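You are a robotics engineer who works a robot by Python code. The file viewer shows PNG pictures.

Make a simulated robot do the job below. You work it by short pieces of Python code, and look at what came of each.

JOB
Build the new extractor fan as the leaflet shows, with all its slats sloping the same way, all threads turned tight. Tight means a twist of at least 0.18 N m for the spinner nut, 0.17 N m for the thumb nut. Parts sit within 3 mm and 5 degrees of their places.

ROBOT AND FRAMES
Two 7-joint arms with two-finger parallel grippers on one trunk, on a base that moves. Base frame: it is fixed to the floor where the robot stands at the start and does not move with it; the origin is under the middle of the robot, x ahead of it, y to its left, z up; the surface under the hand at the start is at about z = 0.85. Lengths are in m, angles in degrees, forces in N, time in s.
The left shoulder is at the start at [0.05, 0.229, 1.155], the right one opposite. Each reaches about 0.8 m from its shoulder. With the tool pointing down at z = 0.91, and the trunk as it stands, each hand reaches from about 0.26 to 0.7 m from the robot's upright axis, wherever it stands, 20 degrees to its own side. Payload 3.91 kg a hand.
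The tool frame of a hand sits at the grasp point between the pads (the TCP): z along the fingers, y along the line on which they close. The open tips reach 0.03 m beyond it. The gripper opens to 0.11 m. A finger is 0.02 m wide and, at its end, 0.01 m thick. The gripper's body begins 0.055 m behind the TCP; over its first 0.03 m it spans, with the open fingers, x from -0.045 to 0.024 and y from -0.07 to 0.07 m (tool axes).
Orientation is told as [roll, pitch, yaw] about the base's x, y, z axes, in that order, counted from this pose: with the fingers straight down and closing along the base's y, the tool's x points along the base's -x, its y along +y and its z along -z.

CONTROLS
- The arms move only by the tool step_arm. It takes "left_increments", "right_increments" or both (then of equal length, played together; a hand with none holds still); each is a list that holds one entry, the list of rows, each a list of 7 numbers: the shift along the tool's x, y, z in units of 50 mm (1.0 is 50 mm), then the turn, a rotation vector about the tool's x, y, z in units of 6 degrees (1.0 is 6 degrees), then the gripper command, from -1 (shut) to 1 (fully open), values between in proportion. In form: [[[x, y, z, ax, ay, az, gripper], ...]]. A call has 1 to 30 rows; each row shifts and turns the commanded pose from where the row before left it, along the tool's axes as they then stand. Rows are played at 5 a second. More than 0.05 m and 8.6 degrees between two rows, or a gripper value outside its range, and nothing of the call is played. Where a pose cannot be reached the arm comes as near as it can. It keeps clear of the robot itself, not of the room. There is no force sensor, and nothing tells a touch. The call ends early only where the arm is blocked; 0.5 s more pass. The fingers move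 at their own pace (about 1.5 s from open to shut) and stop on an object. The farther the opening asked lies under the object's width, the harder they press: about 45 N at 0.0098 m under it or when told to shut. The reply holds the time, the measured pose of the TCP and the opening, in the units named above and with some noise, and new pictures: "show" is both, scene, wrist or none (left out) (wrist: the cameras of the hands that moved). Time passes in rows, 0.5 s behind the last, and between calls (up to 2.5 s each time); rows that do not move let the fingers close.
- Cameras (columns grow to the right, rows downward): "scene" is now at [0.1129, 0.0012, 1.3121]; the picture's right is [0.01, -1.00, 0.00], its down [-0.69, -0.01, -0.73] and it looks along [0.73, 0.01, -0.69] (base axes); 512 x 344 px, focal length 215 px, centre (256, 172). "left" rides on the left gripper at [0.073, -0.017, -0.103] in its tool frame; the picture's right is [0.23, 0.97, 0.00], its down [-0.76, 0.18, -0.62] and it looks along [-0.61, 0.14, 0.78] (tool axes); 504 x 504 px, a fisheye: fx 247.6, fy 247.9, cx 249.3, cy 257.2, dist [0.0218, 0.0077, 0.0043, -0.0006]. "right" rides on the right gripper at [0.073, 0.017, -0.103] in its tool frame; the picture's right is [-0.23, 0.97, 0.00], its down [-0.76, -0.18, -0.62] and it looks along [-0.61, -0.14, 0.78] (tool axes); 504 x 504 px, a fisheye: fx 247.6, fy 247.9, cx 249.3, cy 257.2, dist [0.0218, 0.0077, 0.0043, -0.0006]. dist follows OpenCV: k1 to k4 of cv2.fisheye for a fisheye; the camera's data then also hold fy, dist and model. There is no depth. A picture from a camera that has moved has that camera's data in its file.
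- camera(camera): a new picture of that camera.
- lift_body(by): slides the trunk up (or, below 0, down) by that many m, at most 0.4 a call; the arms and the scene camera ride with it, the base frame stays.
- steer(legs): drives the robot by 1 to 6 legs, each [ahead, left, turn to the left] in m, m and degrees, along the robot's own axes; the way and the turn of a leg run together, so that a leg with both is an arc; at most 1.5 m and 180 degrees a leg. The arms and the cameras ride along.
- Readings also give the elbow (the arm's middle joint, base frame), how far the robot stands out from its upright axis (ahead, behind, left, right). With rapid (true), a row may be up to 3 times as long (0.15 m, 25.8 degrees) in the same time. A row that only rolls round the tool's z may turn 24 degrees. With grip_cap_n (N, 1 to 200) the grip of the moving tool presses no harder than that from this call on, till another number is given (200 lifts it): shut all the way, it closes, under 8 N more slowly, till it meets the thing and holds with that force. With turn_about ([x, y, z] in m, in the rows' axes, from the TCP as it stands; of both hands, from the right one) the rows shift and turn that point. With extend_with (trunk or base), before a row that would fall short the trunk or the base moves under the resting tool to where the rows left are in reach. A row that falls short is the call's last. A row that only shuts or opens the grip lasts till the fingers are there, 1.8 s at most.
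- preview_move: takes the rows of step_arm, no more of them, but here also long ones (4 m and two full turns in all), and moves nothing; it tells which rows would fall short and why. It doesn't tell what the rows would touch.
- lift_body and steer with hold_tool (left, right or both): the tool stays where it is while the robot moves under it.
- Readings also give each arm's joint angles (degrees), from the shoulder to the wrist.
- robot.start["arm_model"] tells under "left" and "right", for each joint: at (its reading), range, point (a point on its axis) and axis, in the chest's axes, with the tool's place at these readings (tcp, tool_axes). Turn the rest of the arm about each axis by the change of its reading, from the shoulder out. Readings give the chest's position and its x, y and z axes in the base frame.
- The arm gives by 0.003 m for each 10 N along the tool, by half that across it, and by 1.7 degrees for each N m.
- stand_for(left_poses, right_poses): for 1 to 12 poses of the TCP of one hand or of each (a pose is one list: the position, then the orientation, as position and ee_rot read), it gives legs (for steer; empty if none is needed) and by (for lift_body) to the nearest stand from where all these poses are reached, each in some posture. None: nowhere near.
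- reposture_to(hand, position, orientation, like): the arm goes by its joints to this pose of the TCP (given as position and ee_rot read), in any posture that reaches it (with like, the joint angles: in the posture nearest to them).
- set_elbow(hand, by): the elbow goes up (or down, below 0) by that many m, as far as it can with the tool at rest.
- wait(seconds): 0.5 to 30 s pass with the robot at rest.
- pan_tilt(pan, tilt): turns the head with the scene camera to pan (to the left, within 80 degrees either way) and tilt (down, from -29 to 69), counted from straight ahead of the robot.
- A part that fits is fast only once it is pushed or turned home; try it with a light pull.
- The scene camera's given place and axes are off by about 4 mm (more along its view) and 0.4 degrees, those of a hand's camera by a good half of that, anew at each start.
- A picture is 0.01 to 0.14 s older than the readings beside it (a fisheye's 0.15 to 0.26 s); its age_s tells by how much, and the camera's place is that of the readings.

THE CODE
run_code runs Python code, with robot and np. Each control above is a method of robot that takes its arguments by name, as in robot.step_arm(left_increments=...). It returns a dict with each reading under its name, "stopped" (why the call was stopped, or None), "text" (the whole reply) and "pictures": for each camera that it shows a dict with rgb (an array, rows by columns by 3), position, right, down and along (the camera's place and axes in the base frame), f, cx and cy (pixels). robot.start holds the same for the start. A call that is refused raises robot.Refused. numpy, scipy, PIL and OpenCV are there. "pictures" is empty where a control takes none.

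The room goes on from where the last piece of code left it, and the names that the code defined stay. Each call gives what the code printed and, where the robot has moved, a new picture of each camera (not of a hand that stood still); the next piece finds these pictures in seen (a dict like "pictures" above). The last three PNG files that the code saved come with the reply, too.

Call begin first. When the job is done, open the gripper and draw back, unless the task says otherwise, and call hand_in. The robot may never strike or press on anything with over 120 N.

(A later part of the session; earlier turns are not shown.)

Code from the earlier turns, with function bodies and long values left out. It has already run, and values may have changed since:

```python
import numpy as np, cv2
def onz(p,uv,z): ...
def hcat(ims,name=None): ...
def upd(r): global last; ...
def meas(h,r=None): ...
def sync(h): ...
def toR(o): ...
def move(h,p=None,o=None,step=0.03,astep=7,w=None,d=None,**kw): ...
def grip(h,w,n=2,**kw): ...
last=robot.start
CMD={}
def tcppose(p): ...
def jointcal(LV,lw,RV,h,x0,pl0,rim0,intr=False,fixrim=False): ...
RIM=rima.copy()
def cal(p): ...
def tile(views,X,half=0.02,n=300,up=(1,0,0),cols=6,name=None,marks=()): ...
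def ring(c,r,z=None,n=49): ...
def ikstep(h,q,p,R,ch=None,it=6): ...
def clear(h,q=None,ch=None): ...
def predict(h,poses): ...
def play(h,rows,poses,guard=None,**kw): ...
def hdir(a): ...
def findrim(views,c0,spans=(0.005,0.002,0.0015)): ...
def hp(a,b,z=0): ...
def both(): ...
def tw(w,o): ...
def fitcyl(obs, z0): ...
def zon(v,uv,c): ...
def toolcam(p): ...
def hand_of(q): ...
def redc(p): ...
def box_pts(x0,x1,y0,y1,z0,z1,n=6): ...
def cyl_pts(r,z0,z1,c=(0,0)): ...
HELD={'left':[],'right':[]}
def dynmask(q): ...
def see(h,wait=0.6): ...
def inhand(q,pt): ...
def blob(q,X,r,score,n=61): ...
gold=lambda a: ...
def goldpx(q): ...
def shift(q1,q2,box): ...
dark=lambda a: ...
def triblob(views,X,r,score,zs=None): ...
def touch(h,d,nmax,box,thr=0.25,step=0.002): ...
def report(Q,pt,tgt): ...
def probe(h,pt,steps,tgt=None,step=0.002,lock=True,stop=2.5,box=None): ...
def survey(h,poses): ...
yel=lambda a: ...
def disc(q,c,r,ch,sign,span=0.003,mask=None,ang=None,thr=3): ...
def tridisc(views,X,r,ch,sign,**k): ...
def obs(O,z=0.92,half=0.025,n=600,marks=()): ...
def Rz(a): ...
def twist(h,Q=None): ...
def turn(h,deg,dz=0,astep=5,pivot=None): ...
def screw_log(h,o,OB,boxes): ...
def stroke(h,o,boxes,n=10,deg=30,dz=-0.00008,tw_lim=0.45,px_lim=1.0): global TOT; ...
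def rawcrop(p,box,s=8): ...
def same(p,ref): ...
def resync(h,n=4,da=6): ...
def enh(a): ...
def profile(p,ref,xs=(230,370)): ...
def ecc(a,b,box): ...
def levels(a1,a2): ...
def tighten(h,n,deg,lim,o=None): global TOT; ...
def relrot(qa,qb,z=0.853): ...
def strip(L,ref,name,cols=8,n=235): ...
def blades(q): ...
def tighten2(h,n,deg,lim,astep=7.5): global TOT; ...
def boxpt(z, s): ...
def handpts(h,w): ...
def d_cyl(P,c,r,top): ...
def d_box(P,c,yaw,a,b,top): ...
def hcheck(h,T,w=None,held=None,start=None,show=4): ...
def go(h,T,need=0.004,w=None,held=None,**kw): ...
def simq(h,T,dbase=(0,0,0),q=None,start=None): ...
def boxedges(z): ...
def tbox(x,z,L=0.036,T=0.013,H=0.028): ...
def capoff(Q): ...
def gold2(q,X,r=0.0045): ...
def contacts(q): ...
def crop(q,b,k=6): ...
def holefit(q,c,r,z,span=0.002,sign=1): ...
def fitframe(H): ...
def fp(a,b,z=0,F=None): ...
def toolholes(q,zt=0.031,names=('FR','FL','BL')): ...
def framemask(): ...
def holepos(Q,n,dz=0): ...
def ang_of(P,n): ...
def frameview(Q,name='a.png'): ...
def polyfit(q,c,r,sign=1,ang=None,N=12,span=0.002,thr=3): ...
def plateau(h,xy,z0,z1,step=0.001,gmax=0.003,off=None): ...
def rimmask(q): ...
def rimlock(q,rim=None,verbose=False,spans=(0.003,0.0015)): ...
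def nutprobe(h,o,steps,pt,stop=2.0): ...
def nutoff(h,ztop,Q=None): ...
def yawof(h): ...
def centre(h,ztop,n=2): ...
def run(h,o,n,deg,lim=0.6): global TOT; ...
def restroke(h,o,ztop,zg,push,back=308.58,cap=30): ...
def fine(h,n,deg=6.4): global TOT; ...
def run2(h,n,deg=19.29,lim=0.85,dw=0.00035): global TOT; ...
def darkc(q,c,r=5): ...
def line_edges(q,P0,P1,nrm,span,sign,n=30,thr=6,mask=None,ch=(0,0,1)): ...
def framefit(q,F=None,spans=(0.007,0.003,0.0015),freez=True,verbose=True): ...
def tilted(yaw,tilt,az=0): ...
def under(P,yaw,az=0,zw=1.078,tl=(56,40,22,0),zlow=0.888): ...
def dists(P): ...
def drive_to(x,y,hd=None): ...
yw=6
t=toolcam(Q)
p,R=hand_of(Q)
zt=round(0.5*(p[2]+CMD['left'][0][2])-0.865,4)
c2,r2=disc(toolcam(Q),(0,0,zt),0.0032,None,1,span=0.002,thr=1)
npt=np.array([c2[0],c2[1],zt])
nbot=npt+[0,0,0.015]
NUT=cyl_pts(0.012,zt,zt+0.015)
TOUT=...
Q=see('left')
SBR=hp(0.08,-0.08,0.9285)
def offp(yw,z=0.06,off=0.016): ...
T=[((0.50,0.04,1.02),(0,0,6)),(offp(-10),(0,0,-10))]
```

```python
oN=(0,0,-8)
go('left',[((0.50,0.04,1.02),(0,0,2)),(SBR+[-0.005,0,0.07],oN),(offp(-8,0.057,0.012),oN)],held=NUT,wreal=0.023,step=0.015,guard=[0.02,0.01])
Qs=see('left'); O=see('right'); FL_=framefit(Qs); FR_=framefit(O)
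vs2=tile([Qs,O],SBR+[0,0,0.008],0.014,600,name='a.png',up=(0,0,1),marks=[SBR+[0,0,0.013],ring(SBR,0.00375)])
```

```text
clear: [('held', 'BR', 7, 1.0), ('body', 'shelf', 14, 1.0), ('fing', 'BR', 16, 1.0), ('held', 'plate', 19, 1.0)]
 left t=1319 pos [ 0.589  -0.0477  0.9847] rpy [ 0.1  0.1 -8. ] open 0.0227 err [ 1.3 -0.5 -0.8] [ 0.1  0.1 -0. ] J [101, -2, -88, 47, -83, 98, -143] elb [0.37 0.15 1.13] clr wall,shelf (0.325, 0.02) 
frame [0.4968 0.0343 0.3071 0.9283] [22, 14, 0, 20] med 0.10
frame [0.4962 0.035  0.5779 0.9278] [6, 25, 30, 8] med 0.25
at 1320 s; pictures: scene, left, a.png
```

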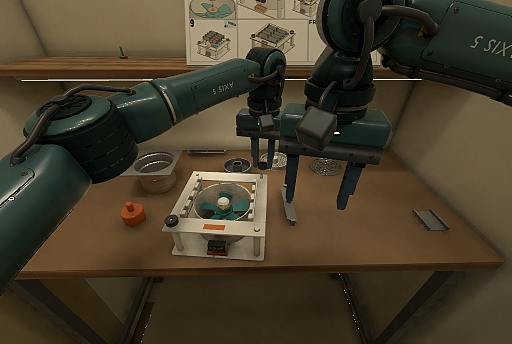

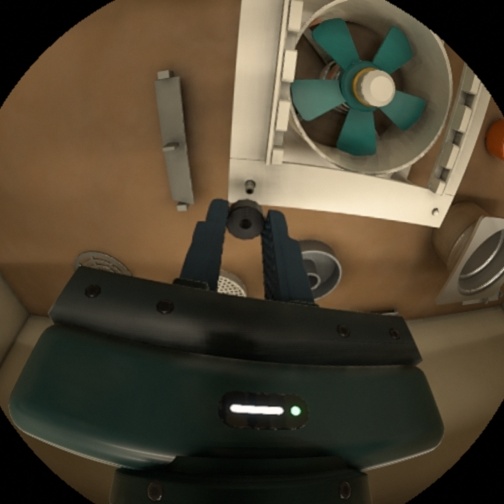

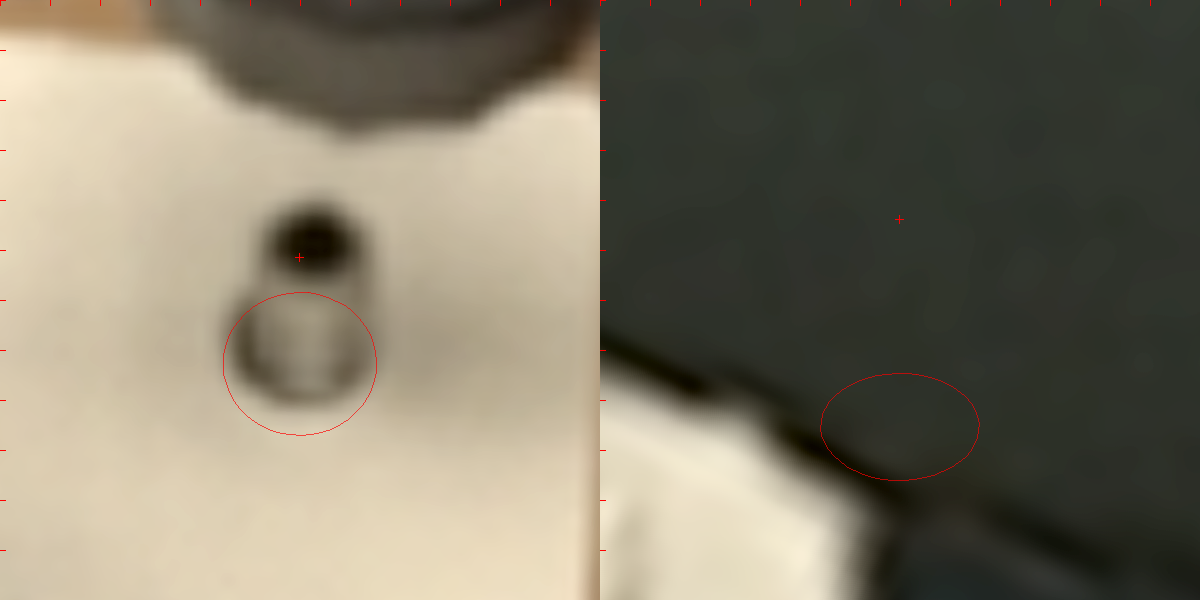

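```python
st=onz(vs2[0],(315,243),0.9412); e=inhand(Qs,nbot); print(st,e)
move('left',d=np.r_[st[:2]-e[:2],0],step=0.006,guard=[0.02,0.01])
Q,O=nutprobe('left','right',[-0.003,-0.002,-0.002,-0.002,-0.002,-0.002,-0.0015,-0.0015,-0.001,-0.001,-0.001,-0.001],npt,stop=2.4)
tile([Q],SBR+[0,0,0.012],0.028,700,name='a.png',up=(0,0,1));
```

```text
[ 0.5767 -0.0461  0.9412] [ 0.589  -0.0475  0.947 ]
 left t=1321 pos [ 0.5774 -0.045   0.9864] rpy [ 0.1  0.  -7.9] open 0.0227 err [2.  0.8 0.9] [ 0.1 -0.   0.1] J [101, 1, -88, 53, -83, 98, -139] elb [0.37 0.17 1.13] clr wall,shelf (0.311, 0.031) 
cmd 0.9825 give [ 0.3  0.7 -0.9] nut bottom z 0.9446 tw [ 0.1  -0.01  0.01] hole [-0.1 -0.1] 0.0227
cmd 0.9805 give [0.7 0.1 0.4] nut bottom z 0.9439 tw [ 0.09 -0.05  0.08] hole [-0.1 -0. ] 0.0227
cmd 0.9785 give [0.2 0.5 0.4] nut bottom z 0.9419 tw [ 0.07 -0.06  0.03] hole [-0.1 -0. ] 0.0227
cmd 0.9765 give [ 0.7  0.5 -0.7] nut bottom z 0.9388 tw [ 0.06 -0.08 -0.  ] hole [-0.1 -0. ] 0.0227
cmd 0.9745 give [ 1.3 -0.6 -0.7] nut bottom z 0.9368 tw [ 0.06 -0.08  0.05] hole [-0.1 -0.1] 0.0227
cmd 0.9725 give [ 0.7  1.4 -0. ] nut bottom z 0.9355 tw [ 0.08 -0.06  0.04] hole [-0.1 -0.1] 0.0227
cmd 0.9710 give [ 1.   0.5 -0.2] nut bottom z 0.9338 tw [ 0.02 -0.06  0.03] hole [-0.1 -0. ] 0.0227
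cmd 0.9695 give [0.6 0.1 0.1] nut bottom z 0.9326 tw [-0.02 -0.07  0.06] hole [-0. -0.] 0.0227
cmd 0.9685 give [0.6 0.1 1. ] nut bottom z 0.9325 tw [-0.01 -0.08  0.06] hole [-0. -0.] 0.0227
cmd 0.9675 give [0.7 0.1 2.1] nut bottom z 0.9326 tw [-0.01 -0.1   0.05] hole [-0. -0.] 0.0227
cmd 0.9665 give [0.6 0.1 3.1] nut bottom z 0.9326 tw [-0.02 -0.17  0.05] hole [-0.  -0.1] 0.0227
at 1334 s; pictures: scene, left, a.png
```

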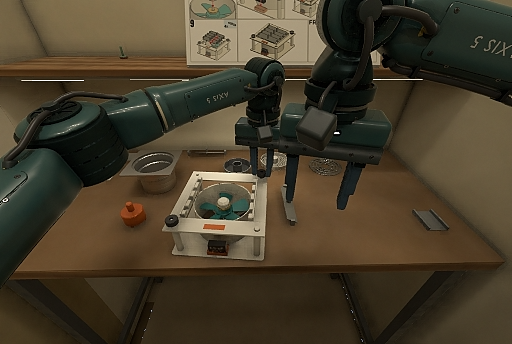

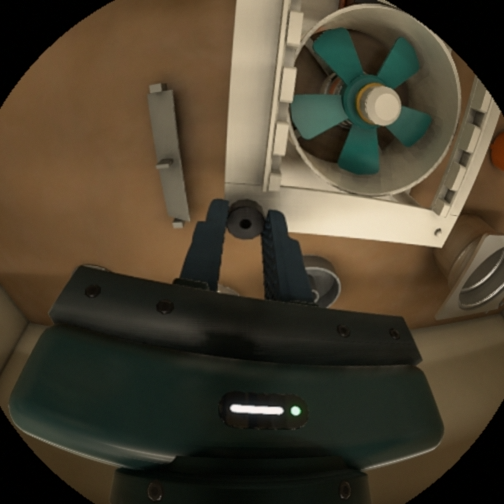

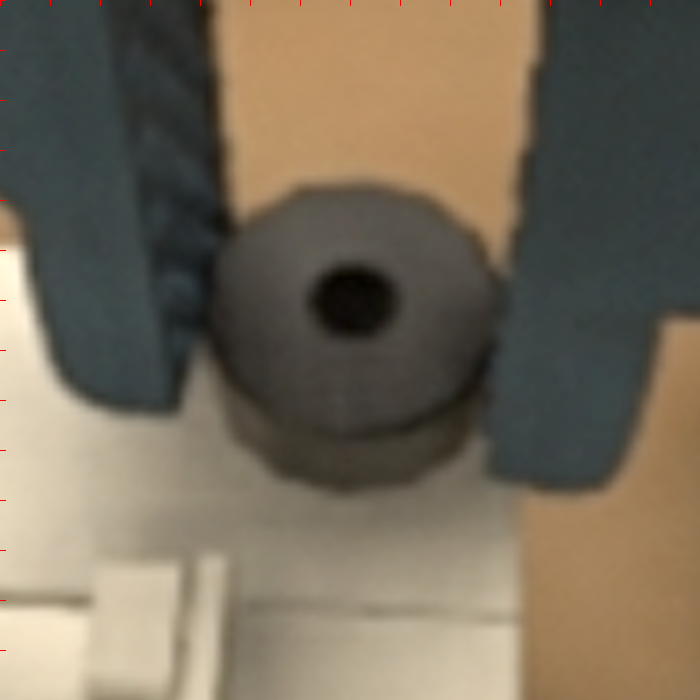

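```python
move('left',d=(0,0,0.003),quiet=True); grip('left',0.036,n=3,quiet=True); HELD['left']=[]
BRTOP=(0.012,0.948)
move('left',d=(0,0,0.02),step=0.006,quiet=True,guard=[0.02,0.01])
go('left',[((0.54,0.0,1.0),(0,0,0)),((0.48,0.14,1.03),(0,0,30))],guard=[0.02,0.01])
RIM[:2]=[0.4962,0.0349]; HYAW=0.35; SBR=np.array([0.5767,-0.0455,0.9285])
oL=(0,50,90+HYAW); PL=hp(-0.02,0.086,0.9285)-toR(oL)@np.array([-0.008,0,0.028])
b0=np.array(last['robot x, y, heading'][:2])
for b in [(0.028,-0.074),(0.0,-0.074),(0.0,-0.09),(0.015,-0.09)]:
    db=np.r_[np.array(b)-b0,0]; print(b)
    simq('left',[(PL+[0,0.02,0.06],(0,25,60)),(PL+[0,0.01,0.03],oL),(PL,oL)],dbase=db)
    for yw in (20,-130,-285): simq('right',[(SBR+[0,0,0.042],(0,0,-10)),(SBR+[0,0,0.042],(0,0,(yw-10)/2)),(SBR+[0,0,0.042],(0,0,yw))],dbase=db)
for y2 in (-60,-120,-180,-240,-290): hcheck('right',[(SBR+[0,0,0.0435],(0,0,y2))],w=0.036,start=(SBR+[0,0,0.0435],toR((0,0,y2+60))),show=3)
```

```text
clear: [('fing', 'BR', 13, 0.04), ('fing', 'rail-1', 24, 0.04), ('body', 'shelf', 26, 0.04), ('fing', 'plate', 32, 0.04)]
 left t=1339 pos [0.482  0.1399 1.0289] rpy [-0.2 -0.2 29.9] open 0.0359 err [ 2.  -0.1 -1.1] [-0.1 -0.3 -0.1] J [107, 40, -86, 94, -76, 103, -98] elb [0.29 0.35 1.14] clr wall,shelf (0.11, 0.122) 
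(0.028, -0.074)
  sim [ 85.  60. -82.  97. -48.  68. -64.] minclr [0.033 0.071] miss 0.0
  sim [ 101.    6.  -90.   58.  -82.   96. -143.] minclr [0.076 0.029] miss 0.0
  sim [104.   5. -97.  58. -76.  93.   7.] minclr [0.076 0.029] miss 0.0
  sim [ 109.    4. -108.   58.  -65.   87.  160.] minclr [0.076 0.029] miss 0.0
(0.0, -0.074)
  sim [ 84.  55. -81.  90. -49.  70. -66.] minclr [0.046 0.071] miss 0.0
  sim [ 100.    1.  -91.   46.  -82.   97. -150.] minclr [0.083 0.029] miss 0.0
  sim [102.   1. -95.  46. -78.  95.  -1.] minclr [0.083 0.029] miss 0.0
  sim [ 105.    0. -103.   46.  -70.   91.  154.] minclr [0.083 0.029] miss 0.0
(0.0, -0.09)
  sim [ 85.  56. -81.  89. -48.  72. -68.] minclr [0.058 0.071] miss 0.0
  sim [ 100.   -3.  -91.   42.  -82.   97. -151.] minclr [0.081 0.029] miss 0.0
  sim [102.  -3. -95.  42. -78.  95.  -1.] minclr [0.081 0.029] miss 0.0
  sim [ 105.   -3. -103.   42.  -70.   92.  153.] minclr [0.081 0.029] miss 0.0
(0.015, -0.09)
  sim [ 85.  59. -82.  93. -47.  71. -67.] minclr [0.051 0.071] miss 0.0
  sim [ 100.    0.  -91.   49.  -82.   96. -146.] minclr [0.077 0.029] miss 0.0
  sim [103.   0. -96.  49. -76.  94.   3.] minclr [0.077 0.029] miss 0.0
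  sim [ 107.   -1. -105.   49.  -67.   90.  157.] minclr [0.077 0.029] miss 0.0
  clear: [('fing', 'BR', 5, 0.05), ('fing', 'rail-1', 9, 0.05), ('fing', 'plate', 13, 0.05)]
  clear: [('fing', 'rail-1', 4, 0.45), ('fing', 'BR', 6, 1.0), ('fing', 'plate', 13, 0.05)]
  clear: [('fing', 'rail-1', 3, 0.05), ('fing', 'BR', 5, 1.0), ('fing', 'plate', 13, 0.05)]
  clear: [('fing', 'BR', 5, 0.05), ('fing', 'rail-1', 9, 0.05), ('fing', 'plate', 13, 0.05)]
  clear: [('fing', 'rail-1', 4, 0.65), ('fing', 'BR', 5, 0.05), ('fing', 'plate', 13, 0.05)]
at 1339 s; pictures: scene, left
```

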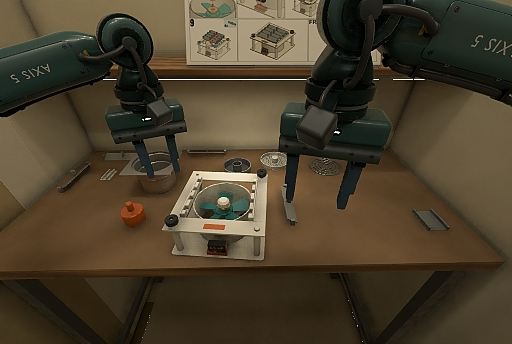

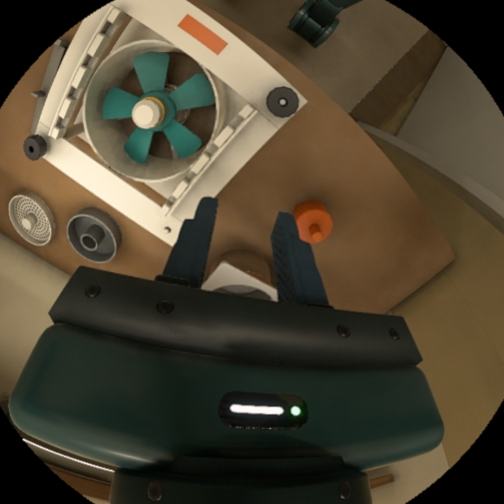

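```python
drive_to(0.015,-0.088)
go('left',[(PL+[0,0.02,0.06],(0,25,60)),(PL+[0,0.01,0.035],oL),(PL+[0,0,0.012],oL)],w=0.0,step=0.02)
L=see('left'); Fl=framefit(L)
go('right',[((0.50,-0.07,1.03),(0,0,-10)),(SBR+[-0.01,0,0.07],(0,0,0)),(SBR+[0,0,0.056],(0,0,10))],w=0.036,step=0.02,guard=[0.02,0.01])
Q=see('right'); Fr=framefit(Q); c,r=disc(Q,np.r_[SBR[:2],0.9475],0.0032,None,1,span=0.002,thr=1); print(c,r)
hcat([L['rgb'],Q['rgb']],'a.png')
```

```text
leg [-0.014 -0.014  0.   ]
 left t=1340 pos [0.4699 0.1263 1.0293] rpy [ 0.  -0.2 29.7] open 0.0359 err [0. 0. 0.] [0. 0. 0.] J [107, 40, -86, 94, -76, 104, -98] elb [0.27 0.34 1.14] clr wall,shelf (0.125, 0.134) 
 right t=1340 pos [ 0.3783 -0.1465  1.059 ] rpy [ 0.1  0.1 -9.9] open 0.0606 err [0. 0. 0.] [0. 0. 0.] J [113, 31, -81, 110, -64, 102, -83] elb [ 0.34 -0.44  1.18] clr wall,shelf (0.055, 0.25) 
base [0.0176, -0.0893, 4.2] chest [0.0155, -0.0884, 1.0686] [0.515, 0.295, 0.474, 0.432] {} None
  clear: [('fing', 'plate', 9, 1.0), ('fing', 'rail1', 10, 1.0), ('fing', 'nutFL', 36, 1.0), ('body', 'drain', 40, 1.0)]
 left t=1344 pos [0.4749 0.1374 0.9646] rpy [ 0.1 49.8 90.4] open 0.0 err [-0.7  0.3 -0. ] [ 0.2  0.1 -0. ] J [87, 59, -82, 93, -47, 72, -65] elb [0.2  0.41 1.06] clr wall,shelf (0.05, 0.116) 
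frame [0.4962 0.034  0.2092 0.9275] [29, 20, 28, 27] med 0.19
  clear: [('fing', 'BR', 8, 1.0), ('fing', 'rail-1', 17, 1.0), ('body', 'shelf', 24, 1.0), ('fing', 'plate', 26, 1.0)]
 right t=1347 pos [ 0.5743 -0.0464  0.9852] rpy [-0.1  0.  10. ] open 0.0365 err [-2.4 -0.9  0.7] [-0.1 -0.  -0. ] J [102, 0, -90, 49, -81, 98, -136] elb [ 0.39 -0.27  1.13] clr wall,shelf (0.216, 0.031) 
frame [0.4954 0.0342 0.4198 0.9286] [22, 14, 0, 24] med 0.10
[ 0.576  -0.0458  0.9475] 0.0034132116976239454
at 1348 s; pictures: scene, right, left, a.png
```

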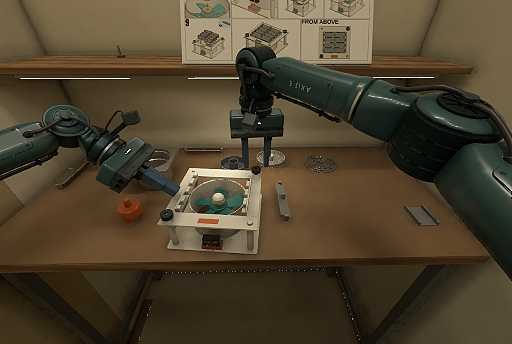

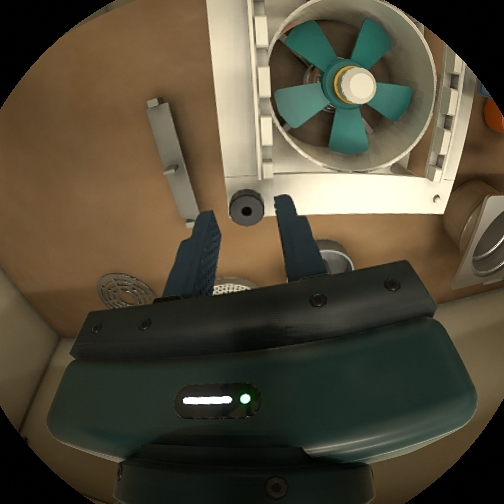

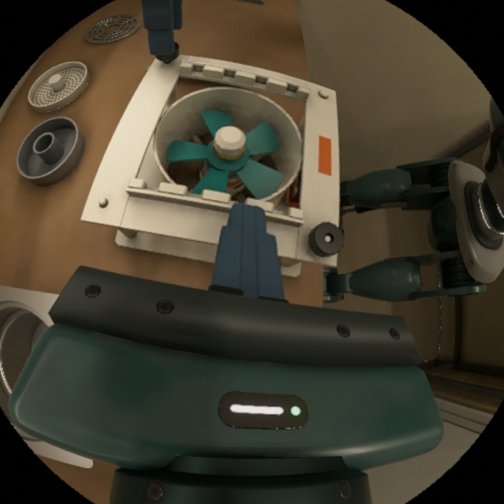

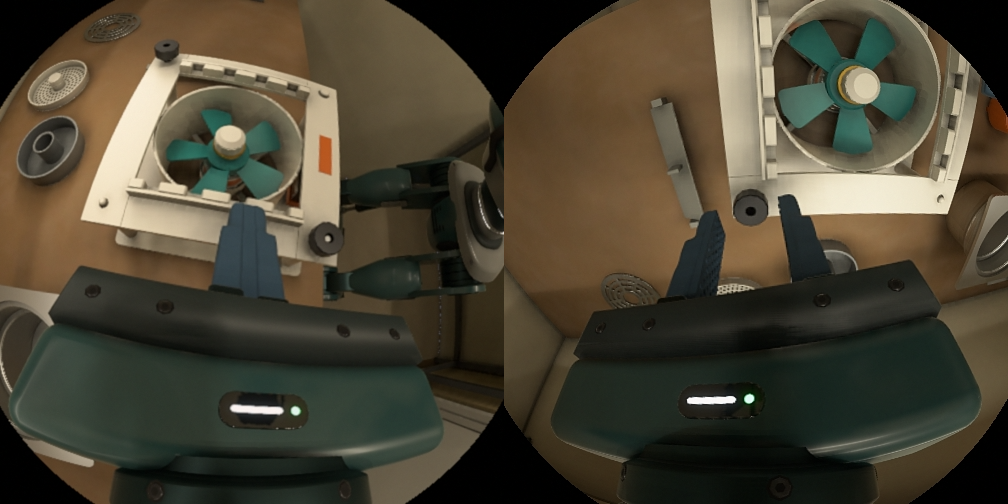

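```python
move('left',PL+[0,0,0.004],step=0.004,quiet=True)
for i in range(9):
    move('left',d=(0,0,-0.0015),quiet=True,tol=0.012); upd(robot.wait(seconds=0.5)); g=(meas('left')[0]-CMD['left'][0])*1000; print(CMD['left'][0][2].round(4),g.round(1),last['left_ee_rot'])
    if g[2]>4.2: break
NXY=SBR[:2]+[0.0005,0.0]
move('right',np.r_[NXY,0.9735],step=0.004,quiet=True)
offs=[]
for i in range(4):
    d,c=nutoff('right',0.9475); offs.append(d); print(round(yawof('right')),(d*1000).round(2),((meas('right')[0]-CMD['right'][0])*1000).round(1),last['right_joint angles'][6])
    if i<3: turn('right',-90,astep=15)
print(np.mean(offs,0)*1000)
turn('right',138,astep=15); print(yawof('right'))
NXY=NXY+np.mean(offs,0)
zr=plateau('right',NXY,0.972,0.963,gmax=0.002)
```

```text
0.9551 [-1.4 -0.7  0.3] [0.0, 50.2, 90.4]
0.9536 [-0.9  0.   1.1] [-0.1, 50.3, 90.3]
0.9521 [-0.8 -0.1  2.5] [-0.2, 50.5, 90.2]
0.9506 [-0.7 -0.1  4. ] [-0.5, 50.6, 90.1]
0.9491 [-0.5 -0.2  5.4] [-0.5, 50.8, 89.9]
10 [0.3  0.02] [-0.4  0.4  1.6] -136.0
280 [ 1.01 -0.36] [-2.9  0.5  1.1] -45.9
190 [-0.5  -0.69] [-0.8  0.6 -0.1] 43.1
100 [-0.   -0.27] [-1.2  0.4  0.4] 132.5
[ 0.2034 -0.3263]
238.00000000000006
[(0.971, np.float64(1.4)), (0.97, np.float64(1.2)), (0.969, np.float64(0.5)), (0.968, np.float64(-1.0)), (0.967, np.float64(1.9)), (0.966, np.float64(2.9))]
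contact z 0.9683
at 1373 s; pictures: scene, right, left
```

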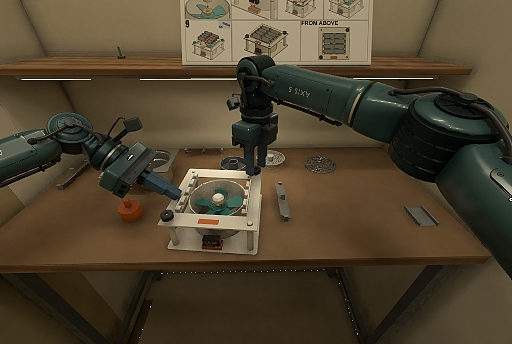

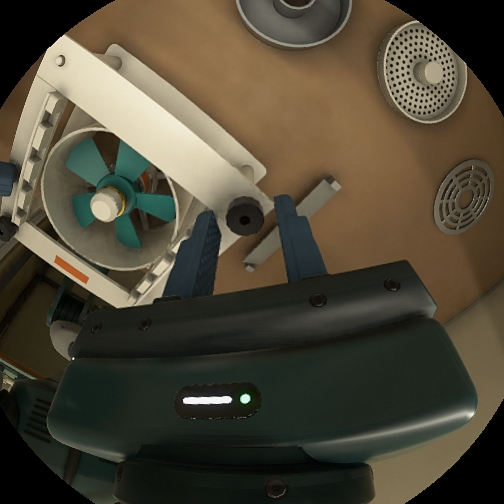

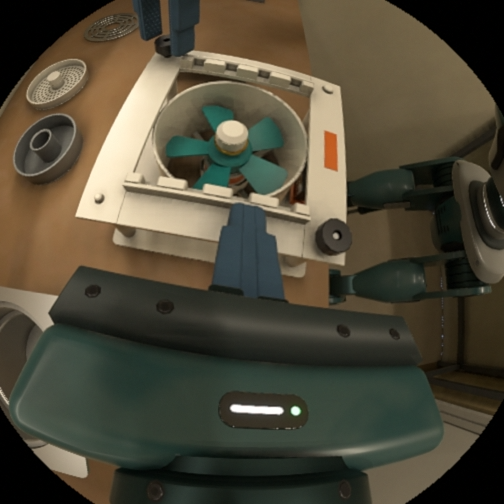

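```python
def nutflat(h,ztop):
    Q=see(h); p,R=hand_of(Q); t=toolcam(Q); zt=CMD[h][0][2]+0.0004-ztop
    x=polyfit(t,np.array([0,0,zt]),0.0117,ang=np.arange(100,261,2.),N=14,thr=1); return x,Q
move('right',np.r_[NXY,0.9735],quiet=True); turn('right',150,astep=20); print(yawof('right'),last['right_joint angles'][6])
x,Q=nutflat('right',0.9475)
move('right',np.r_[NXY,0.9715],quiet=True)
OL=[see('left')]; QL=[Q]
grip('right',0.0,n=3,grip_cap_n=30); move('right',d=(0,0,-0.0018),quiet=True); TOT=0
tight=run2('right',8,deg=38.57,dw=0.0007)
def restroke2(h,o,ztop,zg,push,back=308.57,cap=30):
    grip(h,0.034,n=3,quiet=True)
    move(h,np.r_[NXY,zg+0.001],quiet=True); turn(h,back,astep=20)
    move(h,np.r_[NXY,zg],quiet=True); x,Q=nutflat(h,ztop); QL.append(Q)
    OL.append(see(o)); grip(h,0.0,n=3,grip_cap_n=cap,quiet=True)
    if push: move(h,d=(0,0,-push),quiet=True)
for zt,zg,pu in [(0.9467,0.9708,0.0014),(0.9458,0.9703,0.0012)]:
    if tight: break
    restroke2('right','left',zt,zg,pu); tight=run2('right',8,deg=38.57,dw=0.0007)
hcat([crop(q,(140,20,200,80),8) for q in OL],'a.png')
```

```text
28.000000000000036 -154.0
N 14 c [0.0003 0.0005] apothem 11.51 flat dir 14.9 n 81 rms 0.082
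 right t=1379 pos [ 0.5763 -0.0452  0.9726] rpy [ 0.2 -0.1 28. ] open 0.0229 err [-1.1  0.6  1.1] [0.2 0.  0. ] J [100, 1, -89, 50, -84, 97, -154] elb [ 0.39 -0.27  1.12] clr wall,shelf (0.214, 0.029) 
39: z2.8 tw0.17 w23.0 | 77: z2.8 tw-0.06 w23.0 | 116: z2.6 tw-0.09 w22.5 | 154: z2.5 tw0.18 w22.5 | 193: z2.5 tw-0.25 w22.5 | 231: z2.4 tw-0.08 w22.7 | 270: z2.3 tw-0.11 w22.7 | 309: z1.4 tw0.16 w22.8
N 14 c [0.0005 0.    ] apothem 11.69 flat dir 15.5 n 81 rms 0.127
347: z2.1 tw0.26 w22.4 | 386: z2.0 tw0.03 w22.4 | 424: z1.9 tw0.10 w22.4 | 463: z2.0 tw0.07 w22.4 | 501: z1.9 tw0.24 w22.4 | 540: z1.8 tw0.21 w22.4 | 579: z1.7 tw0.08 w22.4 | 617: z1.6 tw-0.15 w22.4
N 14 c [ 0.0002 -0.0004] apothem 11.63 flat dir 16.5 n 81 rms 0.133
656: z2.7 tw0.45 w22.2 | 694: z2.6 tw0.62 w22.2 | 733: z2.5 tw0.29 w22.2 | 771: z2.4 tw0.46 w22.2 | 810: z2.3 tw0.13 w22.2 | 849: z2.2 tw0.20 w22.2 | 887: z2.1 tw0.17 w22.2 | 926: z1.8 tw0.24 w22.2
at 1425 s; pictures: scene, right, a.png
```

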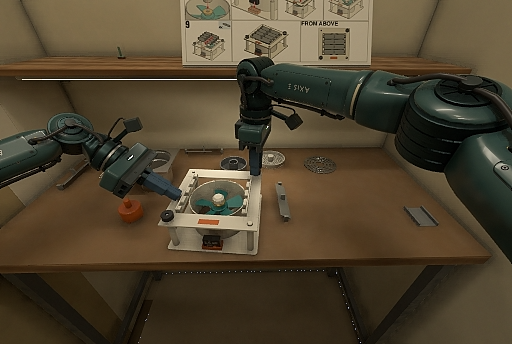

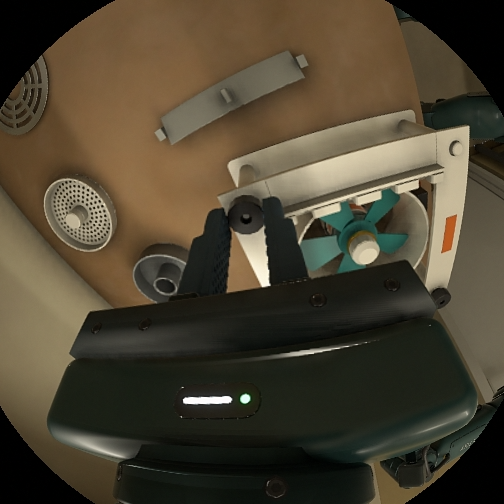

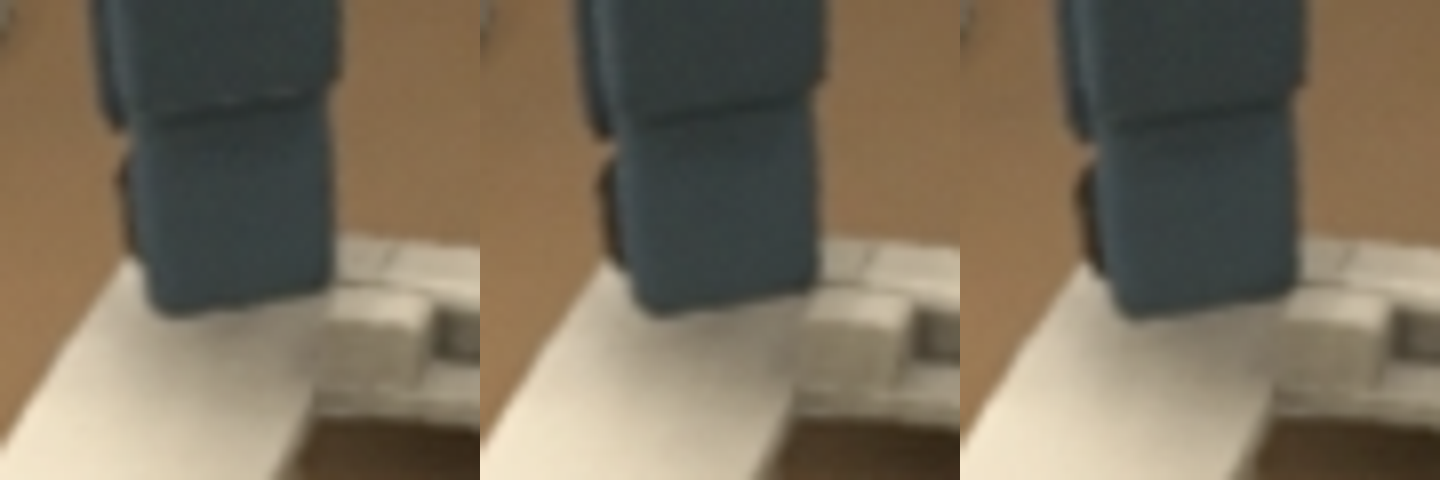

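```python
for zt,zg,pu in [(0.945,0.9695,0.0008),(0.9441,0.969,0.0004)]:
    restroke2('right','left',zt,zg,pu); O1=see('left'); tight=run2('right',16,deg=19.286,dw=0.00055)
    print(shift(O1,see('left'),(290,80,345,130)))
    if tight: break
hcat([crop(q,(215,185,280,250),6) for q in QL],'a.png')
```

```text
N 14 c [0.0005 0.    ] apothem 11.57 flat dir 16.0 n 81 rms 0.104
945: z1.2 tw0.76 w22.9 | 964: z1.2 tw0.34 w22.9 | 984: z1.1 tw0.63 w22.9 | 1003: z1.1 tw0.31 w22.9 | 1022: z1.0 tw0.30 w22.9 | 1041: z1.0 tw0.29 w22.9 | 1061: z0.9 tw0.47 w22.9 | 1080: z0.9 tw0.66 w22.9 | 1099: z0.8 tw0.44 w22.9 | 1119: z0.8 tw0.33 w22.9 | 1138: z0.7 tw0.62 w22.9 | 1157: z1.6 tw0.40 w22.9 | 1176: z1.6 tw0.49 w22.9 | 1196: z1.5 tw0.47 w22.9 | 1215: z1.5 tw0.46 w22.9 | 1234: z1.4 tw0.25 w22.9
[0.15 0.01]
N 14 c [0.0009 0.0002] apothem 11.69 flat dir 17.3 n 81 rms 0.140
1254: z2.0 tw0.56 w22.7 | 1273: z2.0 tw0.65 w22.7 | 1292: z1.9 tw0.43 w22.7 | 1311: z1.9 tw0.42 w22.7 | 1331: z1.8 tw0.71 w22.7 | 1350: z1.8 tw0.59 w22.7 | 1369: z1.8 tw0.98 w22.7
stop at yaw 253.02199999999863 0.0227
[-0.03  0.13]
at 1463 s; pictures: scene, right, a.png
```

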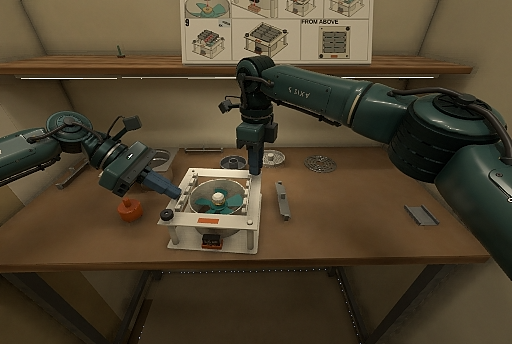

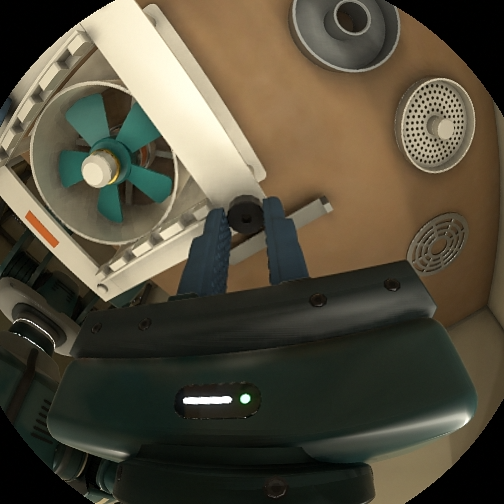

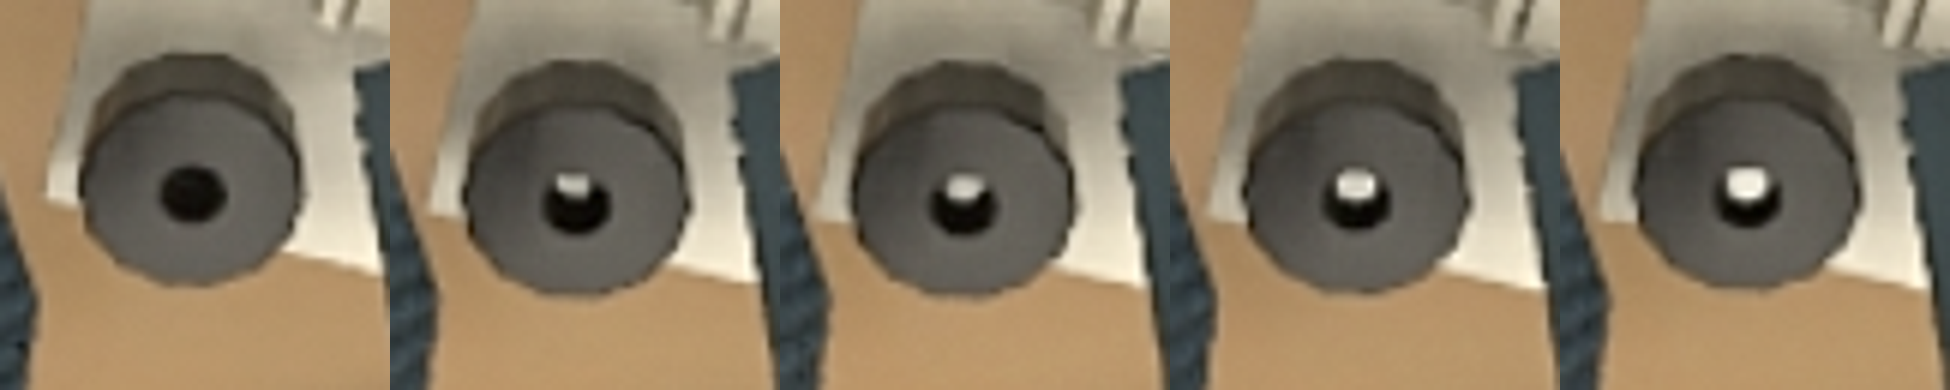

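```python
O1=see('left')
fine('right',6,deg=9.643)
print(shift(O1,see('left'),(290,80,345,130)))
Q=see('right'); crop(Q,(200,170,295,265),8).save('a.png')
```

```text
1379 yaw 243 give [-1.3  0.7  1.7] tw0 [-0.09  0.04  1.12] 0.0227
1389 yaw 234 give [-1.3  0.8  1.7] tw0 [-0.02  0.14  0.86] 0.0227
1398 yaw 224 give [-1.3  0.8  1.7] tw0 [-0.07  0.21  0.61] 0.0227
1408 yaw 214 give [-1.3  0.8  1.7] tw0 [-0.2   0.11  0.75] 0.0227
1417 yaw 205 give [-1.3  0.8  1.7] tw0 [-0.04  0.09  0.79] 0.0227
1427 yaw 195 give [-1.3  0.9  1.6] tw0 [0.02 0.32 0.94] 0.0227
[0.03 0.02]
at 1467 s; pictures: scene, right, a.png
```

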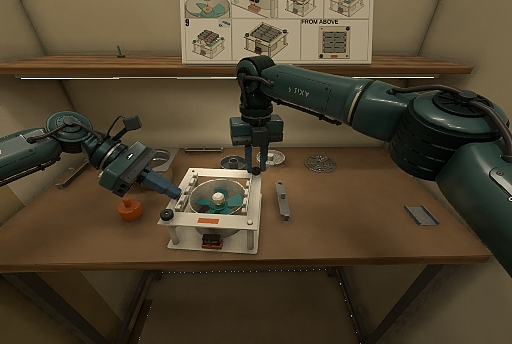

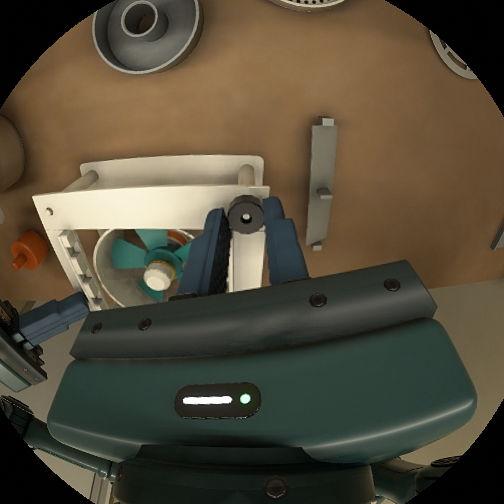

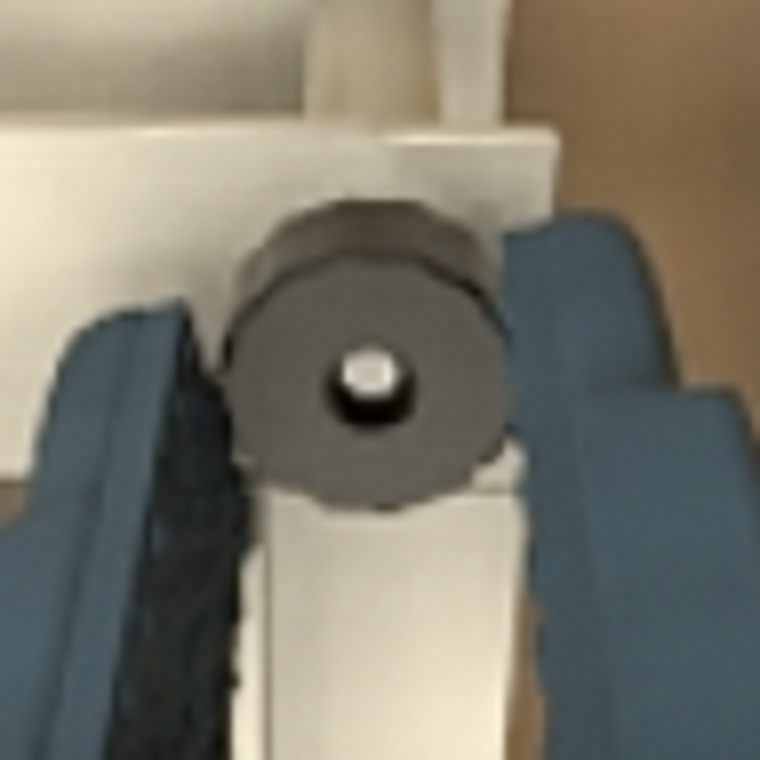

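```python
O1=see('left')
tight=run2('right',6,deg=19.286,lim=2.2,dw=0.00045); print(yawof('right'),shift(O1,see('left'),(290,80,345,130)))
grip('right',0.034,n=3); print('free twist',twist('right'))
move('right',np.r_[NXY,0.97],quiet=True); turn('right',(28-yawof('right'))%360,astep=20); move('right',np.r_[NXY,0.9688],quiet=True)
x,Q=nutflat('right',0.9433); QL.append(Q); print('free twist',twist('right'))
```

```text
1446: z1.6 tw0.82 w22.7 | 1466: z1.6 tw1.11 w22.7 | 1485: z1.0 tw0.79 w22.8 | 1504: z1.1 tw0.98 w22.4 | 1524: z1.1 tw1.07 w22.6 | 1543: z1.0 tw1.05 w22.6
79.44799999999802 [0.07 0.1 ]
 right t=1475 pos [ 0.5774 -0.0449  0.9711] rpy [ 0.  -0.1 80.3] open 0.0343 err [-0.   0.9  2.5] [ 0.1 -0.   0.9] J [106, 0, -103, 49, -69, 91, 152] elb [ 0.38 -0.27  1.15] clr wall,shelf (0.218, 0.03) 
free twist [ 0.0984 -0.0176  0.852 ]
N 14 c [ 0.0003 -0.0005] apothem 11.62 flat dir 20.0 n 81 rms 0.134
free twist [ 0.0945 -0.1763  0.4   ]
at 1480 s; pictures: scene, right
```

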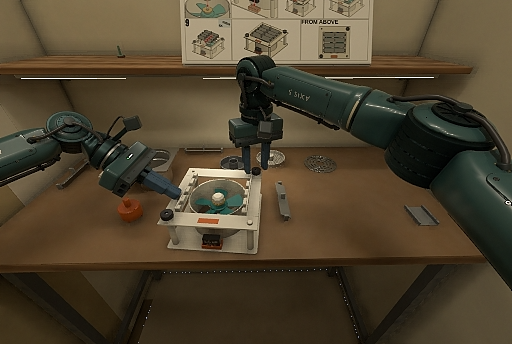

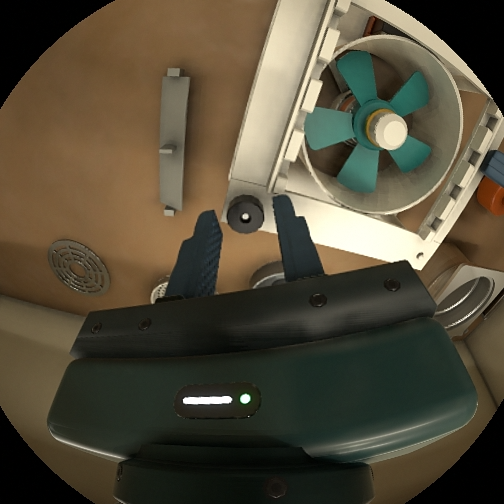

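```python
def fine2(h,o,n,deg,box,ztop):
    global TOT
    O1=see(o); t0=twist(h)[2]
    for i in range(n):
        turn(h,-deg,0,astep=10); TOT+=deg; t=twist(h)[2]; w0=last[h+'_opening']; p=meas(h)[0]
        Q=see(h); tc=toolcam(Q)
        import io,contextlib
        with contextlib.redirect_stdout(io.StringIO()): x=polyfit(tc,np.array([0,0,CMD[h][0][2]+0.0008-ztop]),0.0117,ang=np.arange(125,236,1.5),N=14,thr=1)
        print('%.0f'%TOT,'yaw %.0f'%yawof(h),'give',((p-CMD[h][0])*1000).round(1),'dtw %.2f'%(t-t0),w0,'flat %.1f'%(x[3]%25.714),'fan',shift(O1,see(o),box))
move('right',np.r_[NXY,0.9683],quiet=True)
grip('right',0.0,n=3,grip_cap_n=30)
fine2('right','left',10,9.0,(290,80,345,130),0.9433)
```

```text
right t=1482 pos [ 0.5758 -0.0453  0.9694] rpy [-0.1  0.  28.6] open 0.0226 err [-1.6  0.5  1.1] [-0.1 -0.   0.6] J [99, 0, -89, 50, -84, 97, -155] elb [ 0.39 -0.27  1.12] clr wall,shelf (0.214, 0.03) 
1552 yaw 19 give [-0.3 -0.1  2.4] dtw 0.60 0.0226 flat 11.8 fan [0.71 0.48]
1561 yaw 10 give [-0.5 -0.4  2.4] dtw 0.70 0.0226 flat 12.2 fan [1.13 0.82]
1570 yaw 1 give [-0.8 -0.5  2.4] dtw 0.80 0.0226 flat 10.5 fan [1.42 1.07]
1579 yaw 352 give [-0.7  1.1 -0.1] dtw 0.60 0.0226 flat 4.8 fan [1.39 1.05]
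1588 yaw 343 give [-0.7  1.  -0.2] dtw 0.20 0.0226 flat 23.5 fan [1.12 0.96]
1597 yaw 334 give [-0.6  1.1 -0.2] dtw 0.20 0.0227 flat 7.4 fan [1.   1.01]
1606 yaw 325 give [-1.3  1.7  1.5] dtw 0.80 0.0228 flat 10.9 fan [0.49 0.77]
1615 yaw 316 give [-1.1  1.6  1.6] dtw 0.40 0.0227 flat 11.3 fan [0.5  0.79]
1624 yaw 307 give [-1.   1.8  1.7] dtw 0.10 0.0225 flat 9.8 fan [0.31 0.67]
1633 yaw 298 give [-0.8  1.5  1.6] dtw 0.30 0.0226 flat 6.5 fan [0.25 0.69]
at 1500 s; pictures: scene, right
```

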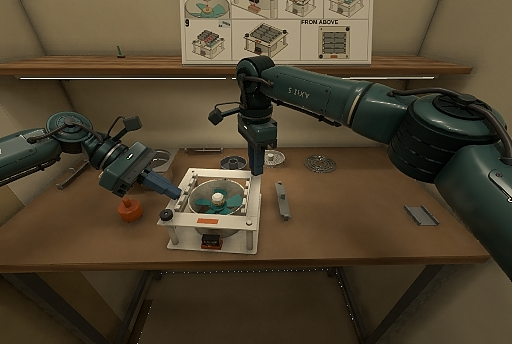

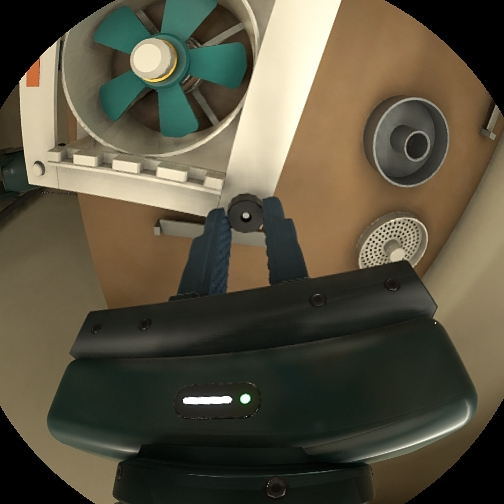

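```python
grip('right',0.034,n=3,quiet=True)
move('right',np.r_[NXY,0.9695],quiet=True); turn('right',(0-yawof('right'))%360,astep=20)
x,Q=nutflat('right',0.9428); d=hand_of(Q)[1]@np.r_[x[:2],0]
move('right',np.r_[NXY+0.7*d[:2],0.964],step=0.003)
grip('right',0.0,n=3,grip_cap_n=200)
fine2('right','left',7,7.0,(290,80,345,130),0.9428)
```

```text
N 14 c [0.0005 0.0003] apothem 11.61 flat dir 16.3 n 81 rms 0.139
 right t=1504 pos [ 0.5761 -0.0457  0.9644] rpy [ 0.  -0.1  0.6] open 0.0343 err [-1.  -0.1  0.4] [ 0.  -0.1  0.6] J [100, 1, -91, 51, -82, 96, -126] elb [ 0.38 -0.28  1.12] clr wall,shelf (0.212, 0.03) 
 right t=1505 pos [ 0.5762 -0.0451  0.965 ] rpy [ 0.  -0.1  0.6] open 0.0221 err [-0.9  0.5  1. ] [ 0.  -0.1  0.6] J [100, 1, -91, 50, -82, 96, -126] elb [ 0.39 -0.28  1.12] clr wall,shelf (0.213, 0.029) 
1640 yaw 353 give [-1.3  0.3  1.5] dtw 0.70 0.0221 flat 14.2 fan [0.44 0.26]
1647 yaw 346 give [-1.2  0.3  1.5] dtw 0.80 0.0221 flat 15.2 fan [0.45 0.29]
1654 yaw 339 give [-0.8 -0.2  1.5] dtw 1.00 0.022 flat 8.3 fan [0.97 0.61]
1661 yaw 332 give [-1.8  0.5  0.5] dtw 0.90 0.0227 flat 25.4 fan [1.06 0.77]
1668 yaw 325 give [-1.7  0.3  0.4] dtw 0.40 0.0226 flat 18.4 fan [0.98 0.71]
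1675 yaw 318 give [-1.6  0.8  0.4] dtw 0.40 0.0222 flat 2.2 fan [0.56 0.58]
1682 yaw 311 give [-0.9  1.3  1.3] dtw 1.00 0.0221 flat 5.7 fan [0.53 0.54]
at 1518 s; pictures: scene, right
```

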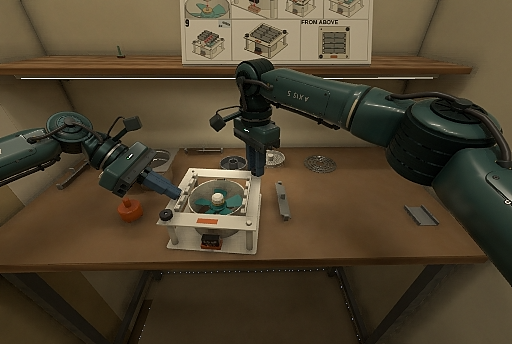

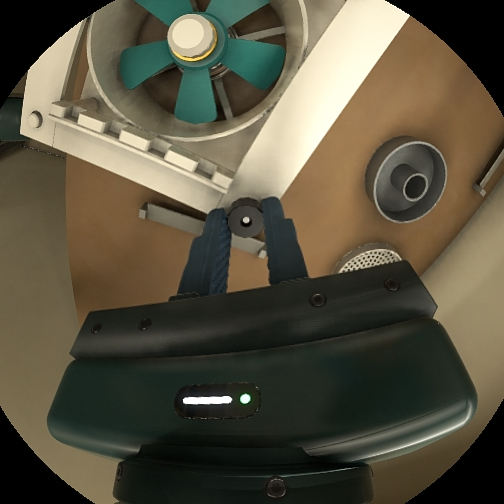

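```python
grip('right',0.036,n=3,quiet=True); sync('right'); BRTOP=(0.012,0.944)
move('right',np.r_[CMD['right'][0][:2],0.985],(0,0,-49),step=0.008,quiet=True,guard=[0.02,0.01])
move('left',d=(0,0,0.03),step=0.006,quiet=True,tol=0.01)
go('left',[(PL+[0,0.02,0.07],(0,25,60)),((0.47,0.19,1.04),(0,0,20))],w=0.04)
go('right',[((0.55,-0.07,1.0),(0,0,-30))],w=0.06,guard=[0.02,0.01]); Q=see('right'); F=framefit(Q); Fl=framefit(see('left'))
RIM[:2]=F[:2]; HYAW=F[2]
DV=[Q]
for p,o in [((0.57,-0.15,0.965),(0,0,-10)),((0.565,-0.19,0.94),(0,0,-90)),((0.555,-0.17,0.95),(0,0,-180)),((0.565,-0.14,0.965),(0,0,-265))]:
    go('right',[(p,o)],quiet=True,guard=[0.02,0.01]); DV.append(see('right'))
tile(DV[1:],(0.565,-0.118,0.865),0.085,900,cols=2,name='a.png');
```

```text
clear: [('fing', 'nutFL', 21, 0.03), ('fing', 'rail1', 22, 0.03), ('fing', 'plate', 26, 0.03), ('body', 'shelf', 43, 0.53)]
 left t=1525 pos [0.4687 0.1887 1.0399] rpy [-0.2  0.1 20.2] open 0.04 err [-1.3 -1.3 -0.1] [-0.2  0.   0.2] J [110, 47, -88, 92, -76, 105, -117] elb [0.25 0.37 1.15] clr wall,shelf (0.094, 0.132) 
  clear: [('fing', 'BR', 17, 0.29), ('body', 'shelf', 19, 0.86), ('fing', 'plate', 28, 0.14), ('fing', 'rail-1', 28, 0.57)]
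 right t=1526 pos [ 0.5494 -0.072   0.9996] rpy [ -0.3   0.  -30. ] open 0.06 err [-0.6 -2.  -0.4] [-0.3  0.1 -0. ] J [104, 8, -90, 63, -79, 99, -90] elb [ 0.38 -0.31  1.14] clr wall,shelf (0.172, 0.062) 
frame [0.4955 0.0359 0.1791 0.9284] [22, 0, 1, 30] med 0.06
frame [0.4951 0.0355 0.0513 0.9276] [28, 30, 14, 2] med 0.10
  clear: [('fing', 'BR', 15, 0.42), ('body', 'shelf', 23, 0.08), ('fing', 'plate', 25, 0.5), ('fing', 'rail-1', 27, 0.25)]
  clear: [('fing', 'slatD', 40, 0.59), ('body', 'shelf', 43, 0.04), ('fing', 'BR', 49, 0.04), ('fing', 'plate', 51, 0.04)]
  clear: [('fing', 'slatD', 34, 0.5), ('body', 'shelf', 40, 1.0), ('fing', 'table', 60, 0.03), ('fing', 'plate', 66, 1.0)]
  clear: [('fing', 'slatD', 39, 0.03), ('body', 'shelf', 39, 0.21), ('fing', 'plate', 57, 0.41), ('fing', 'BR', 58, 0.41)]
at 1540 s; pictures: scene, right, left, a.png
```

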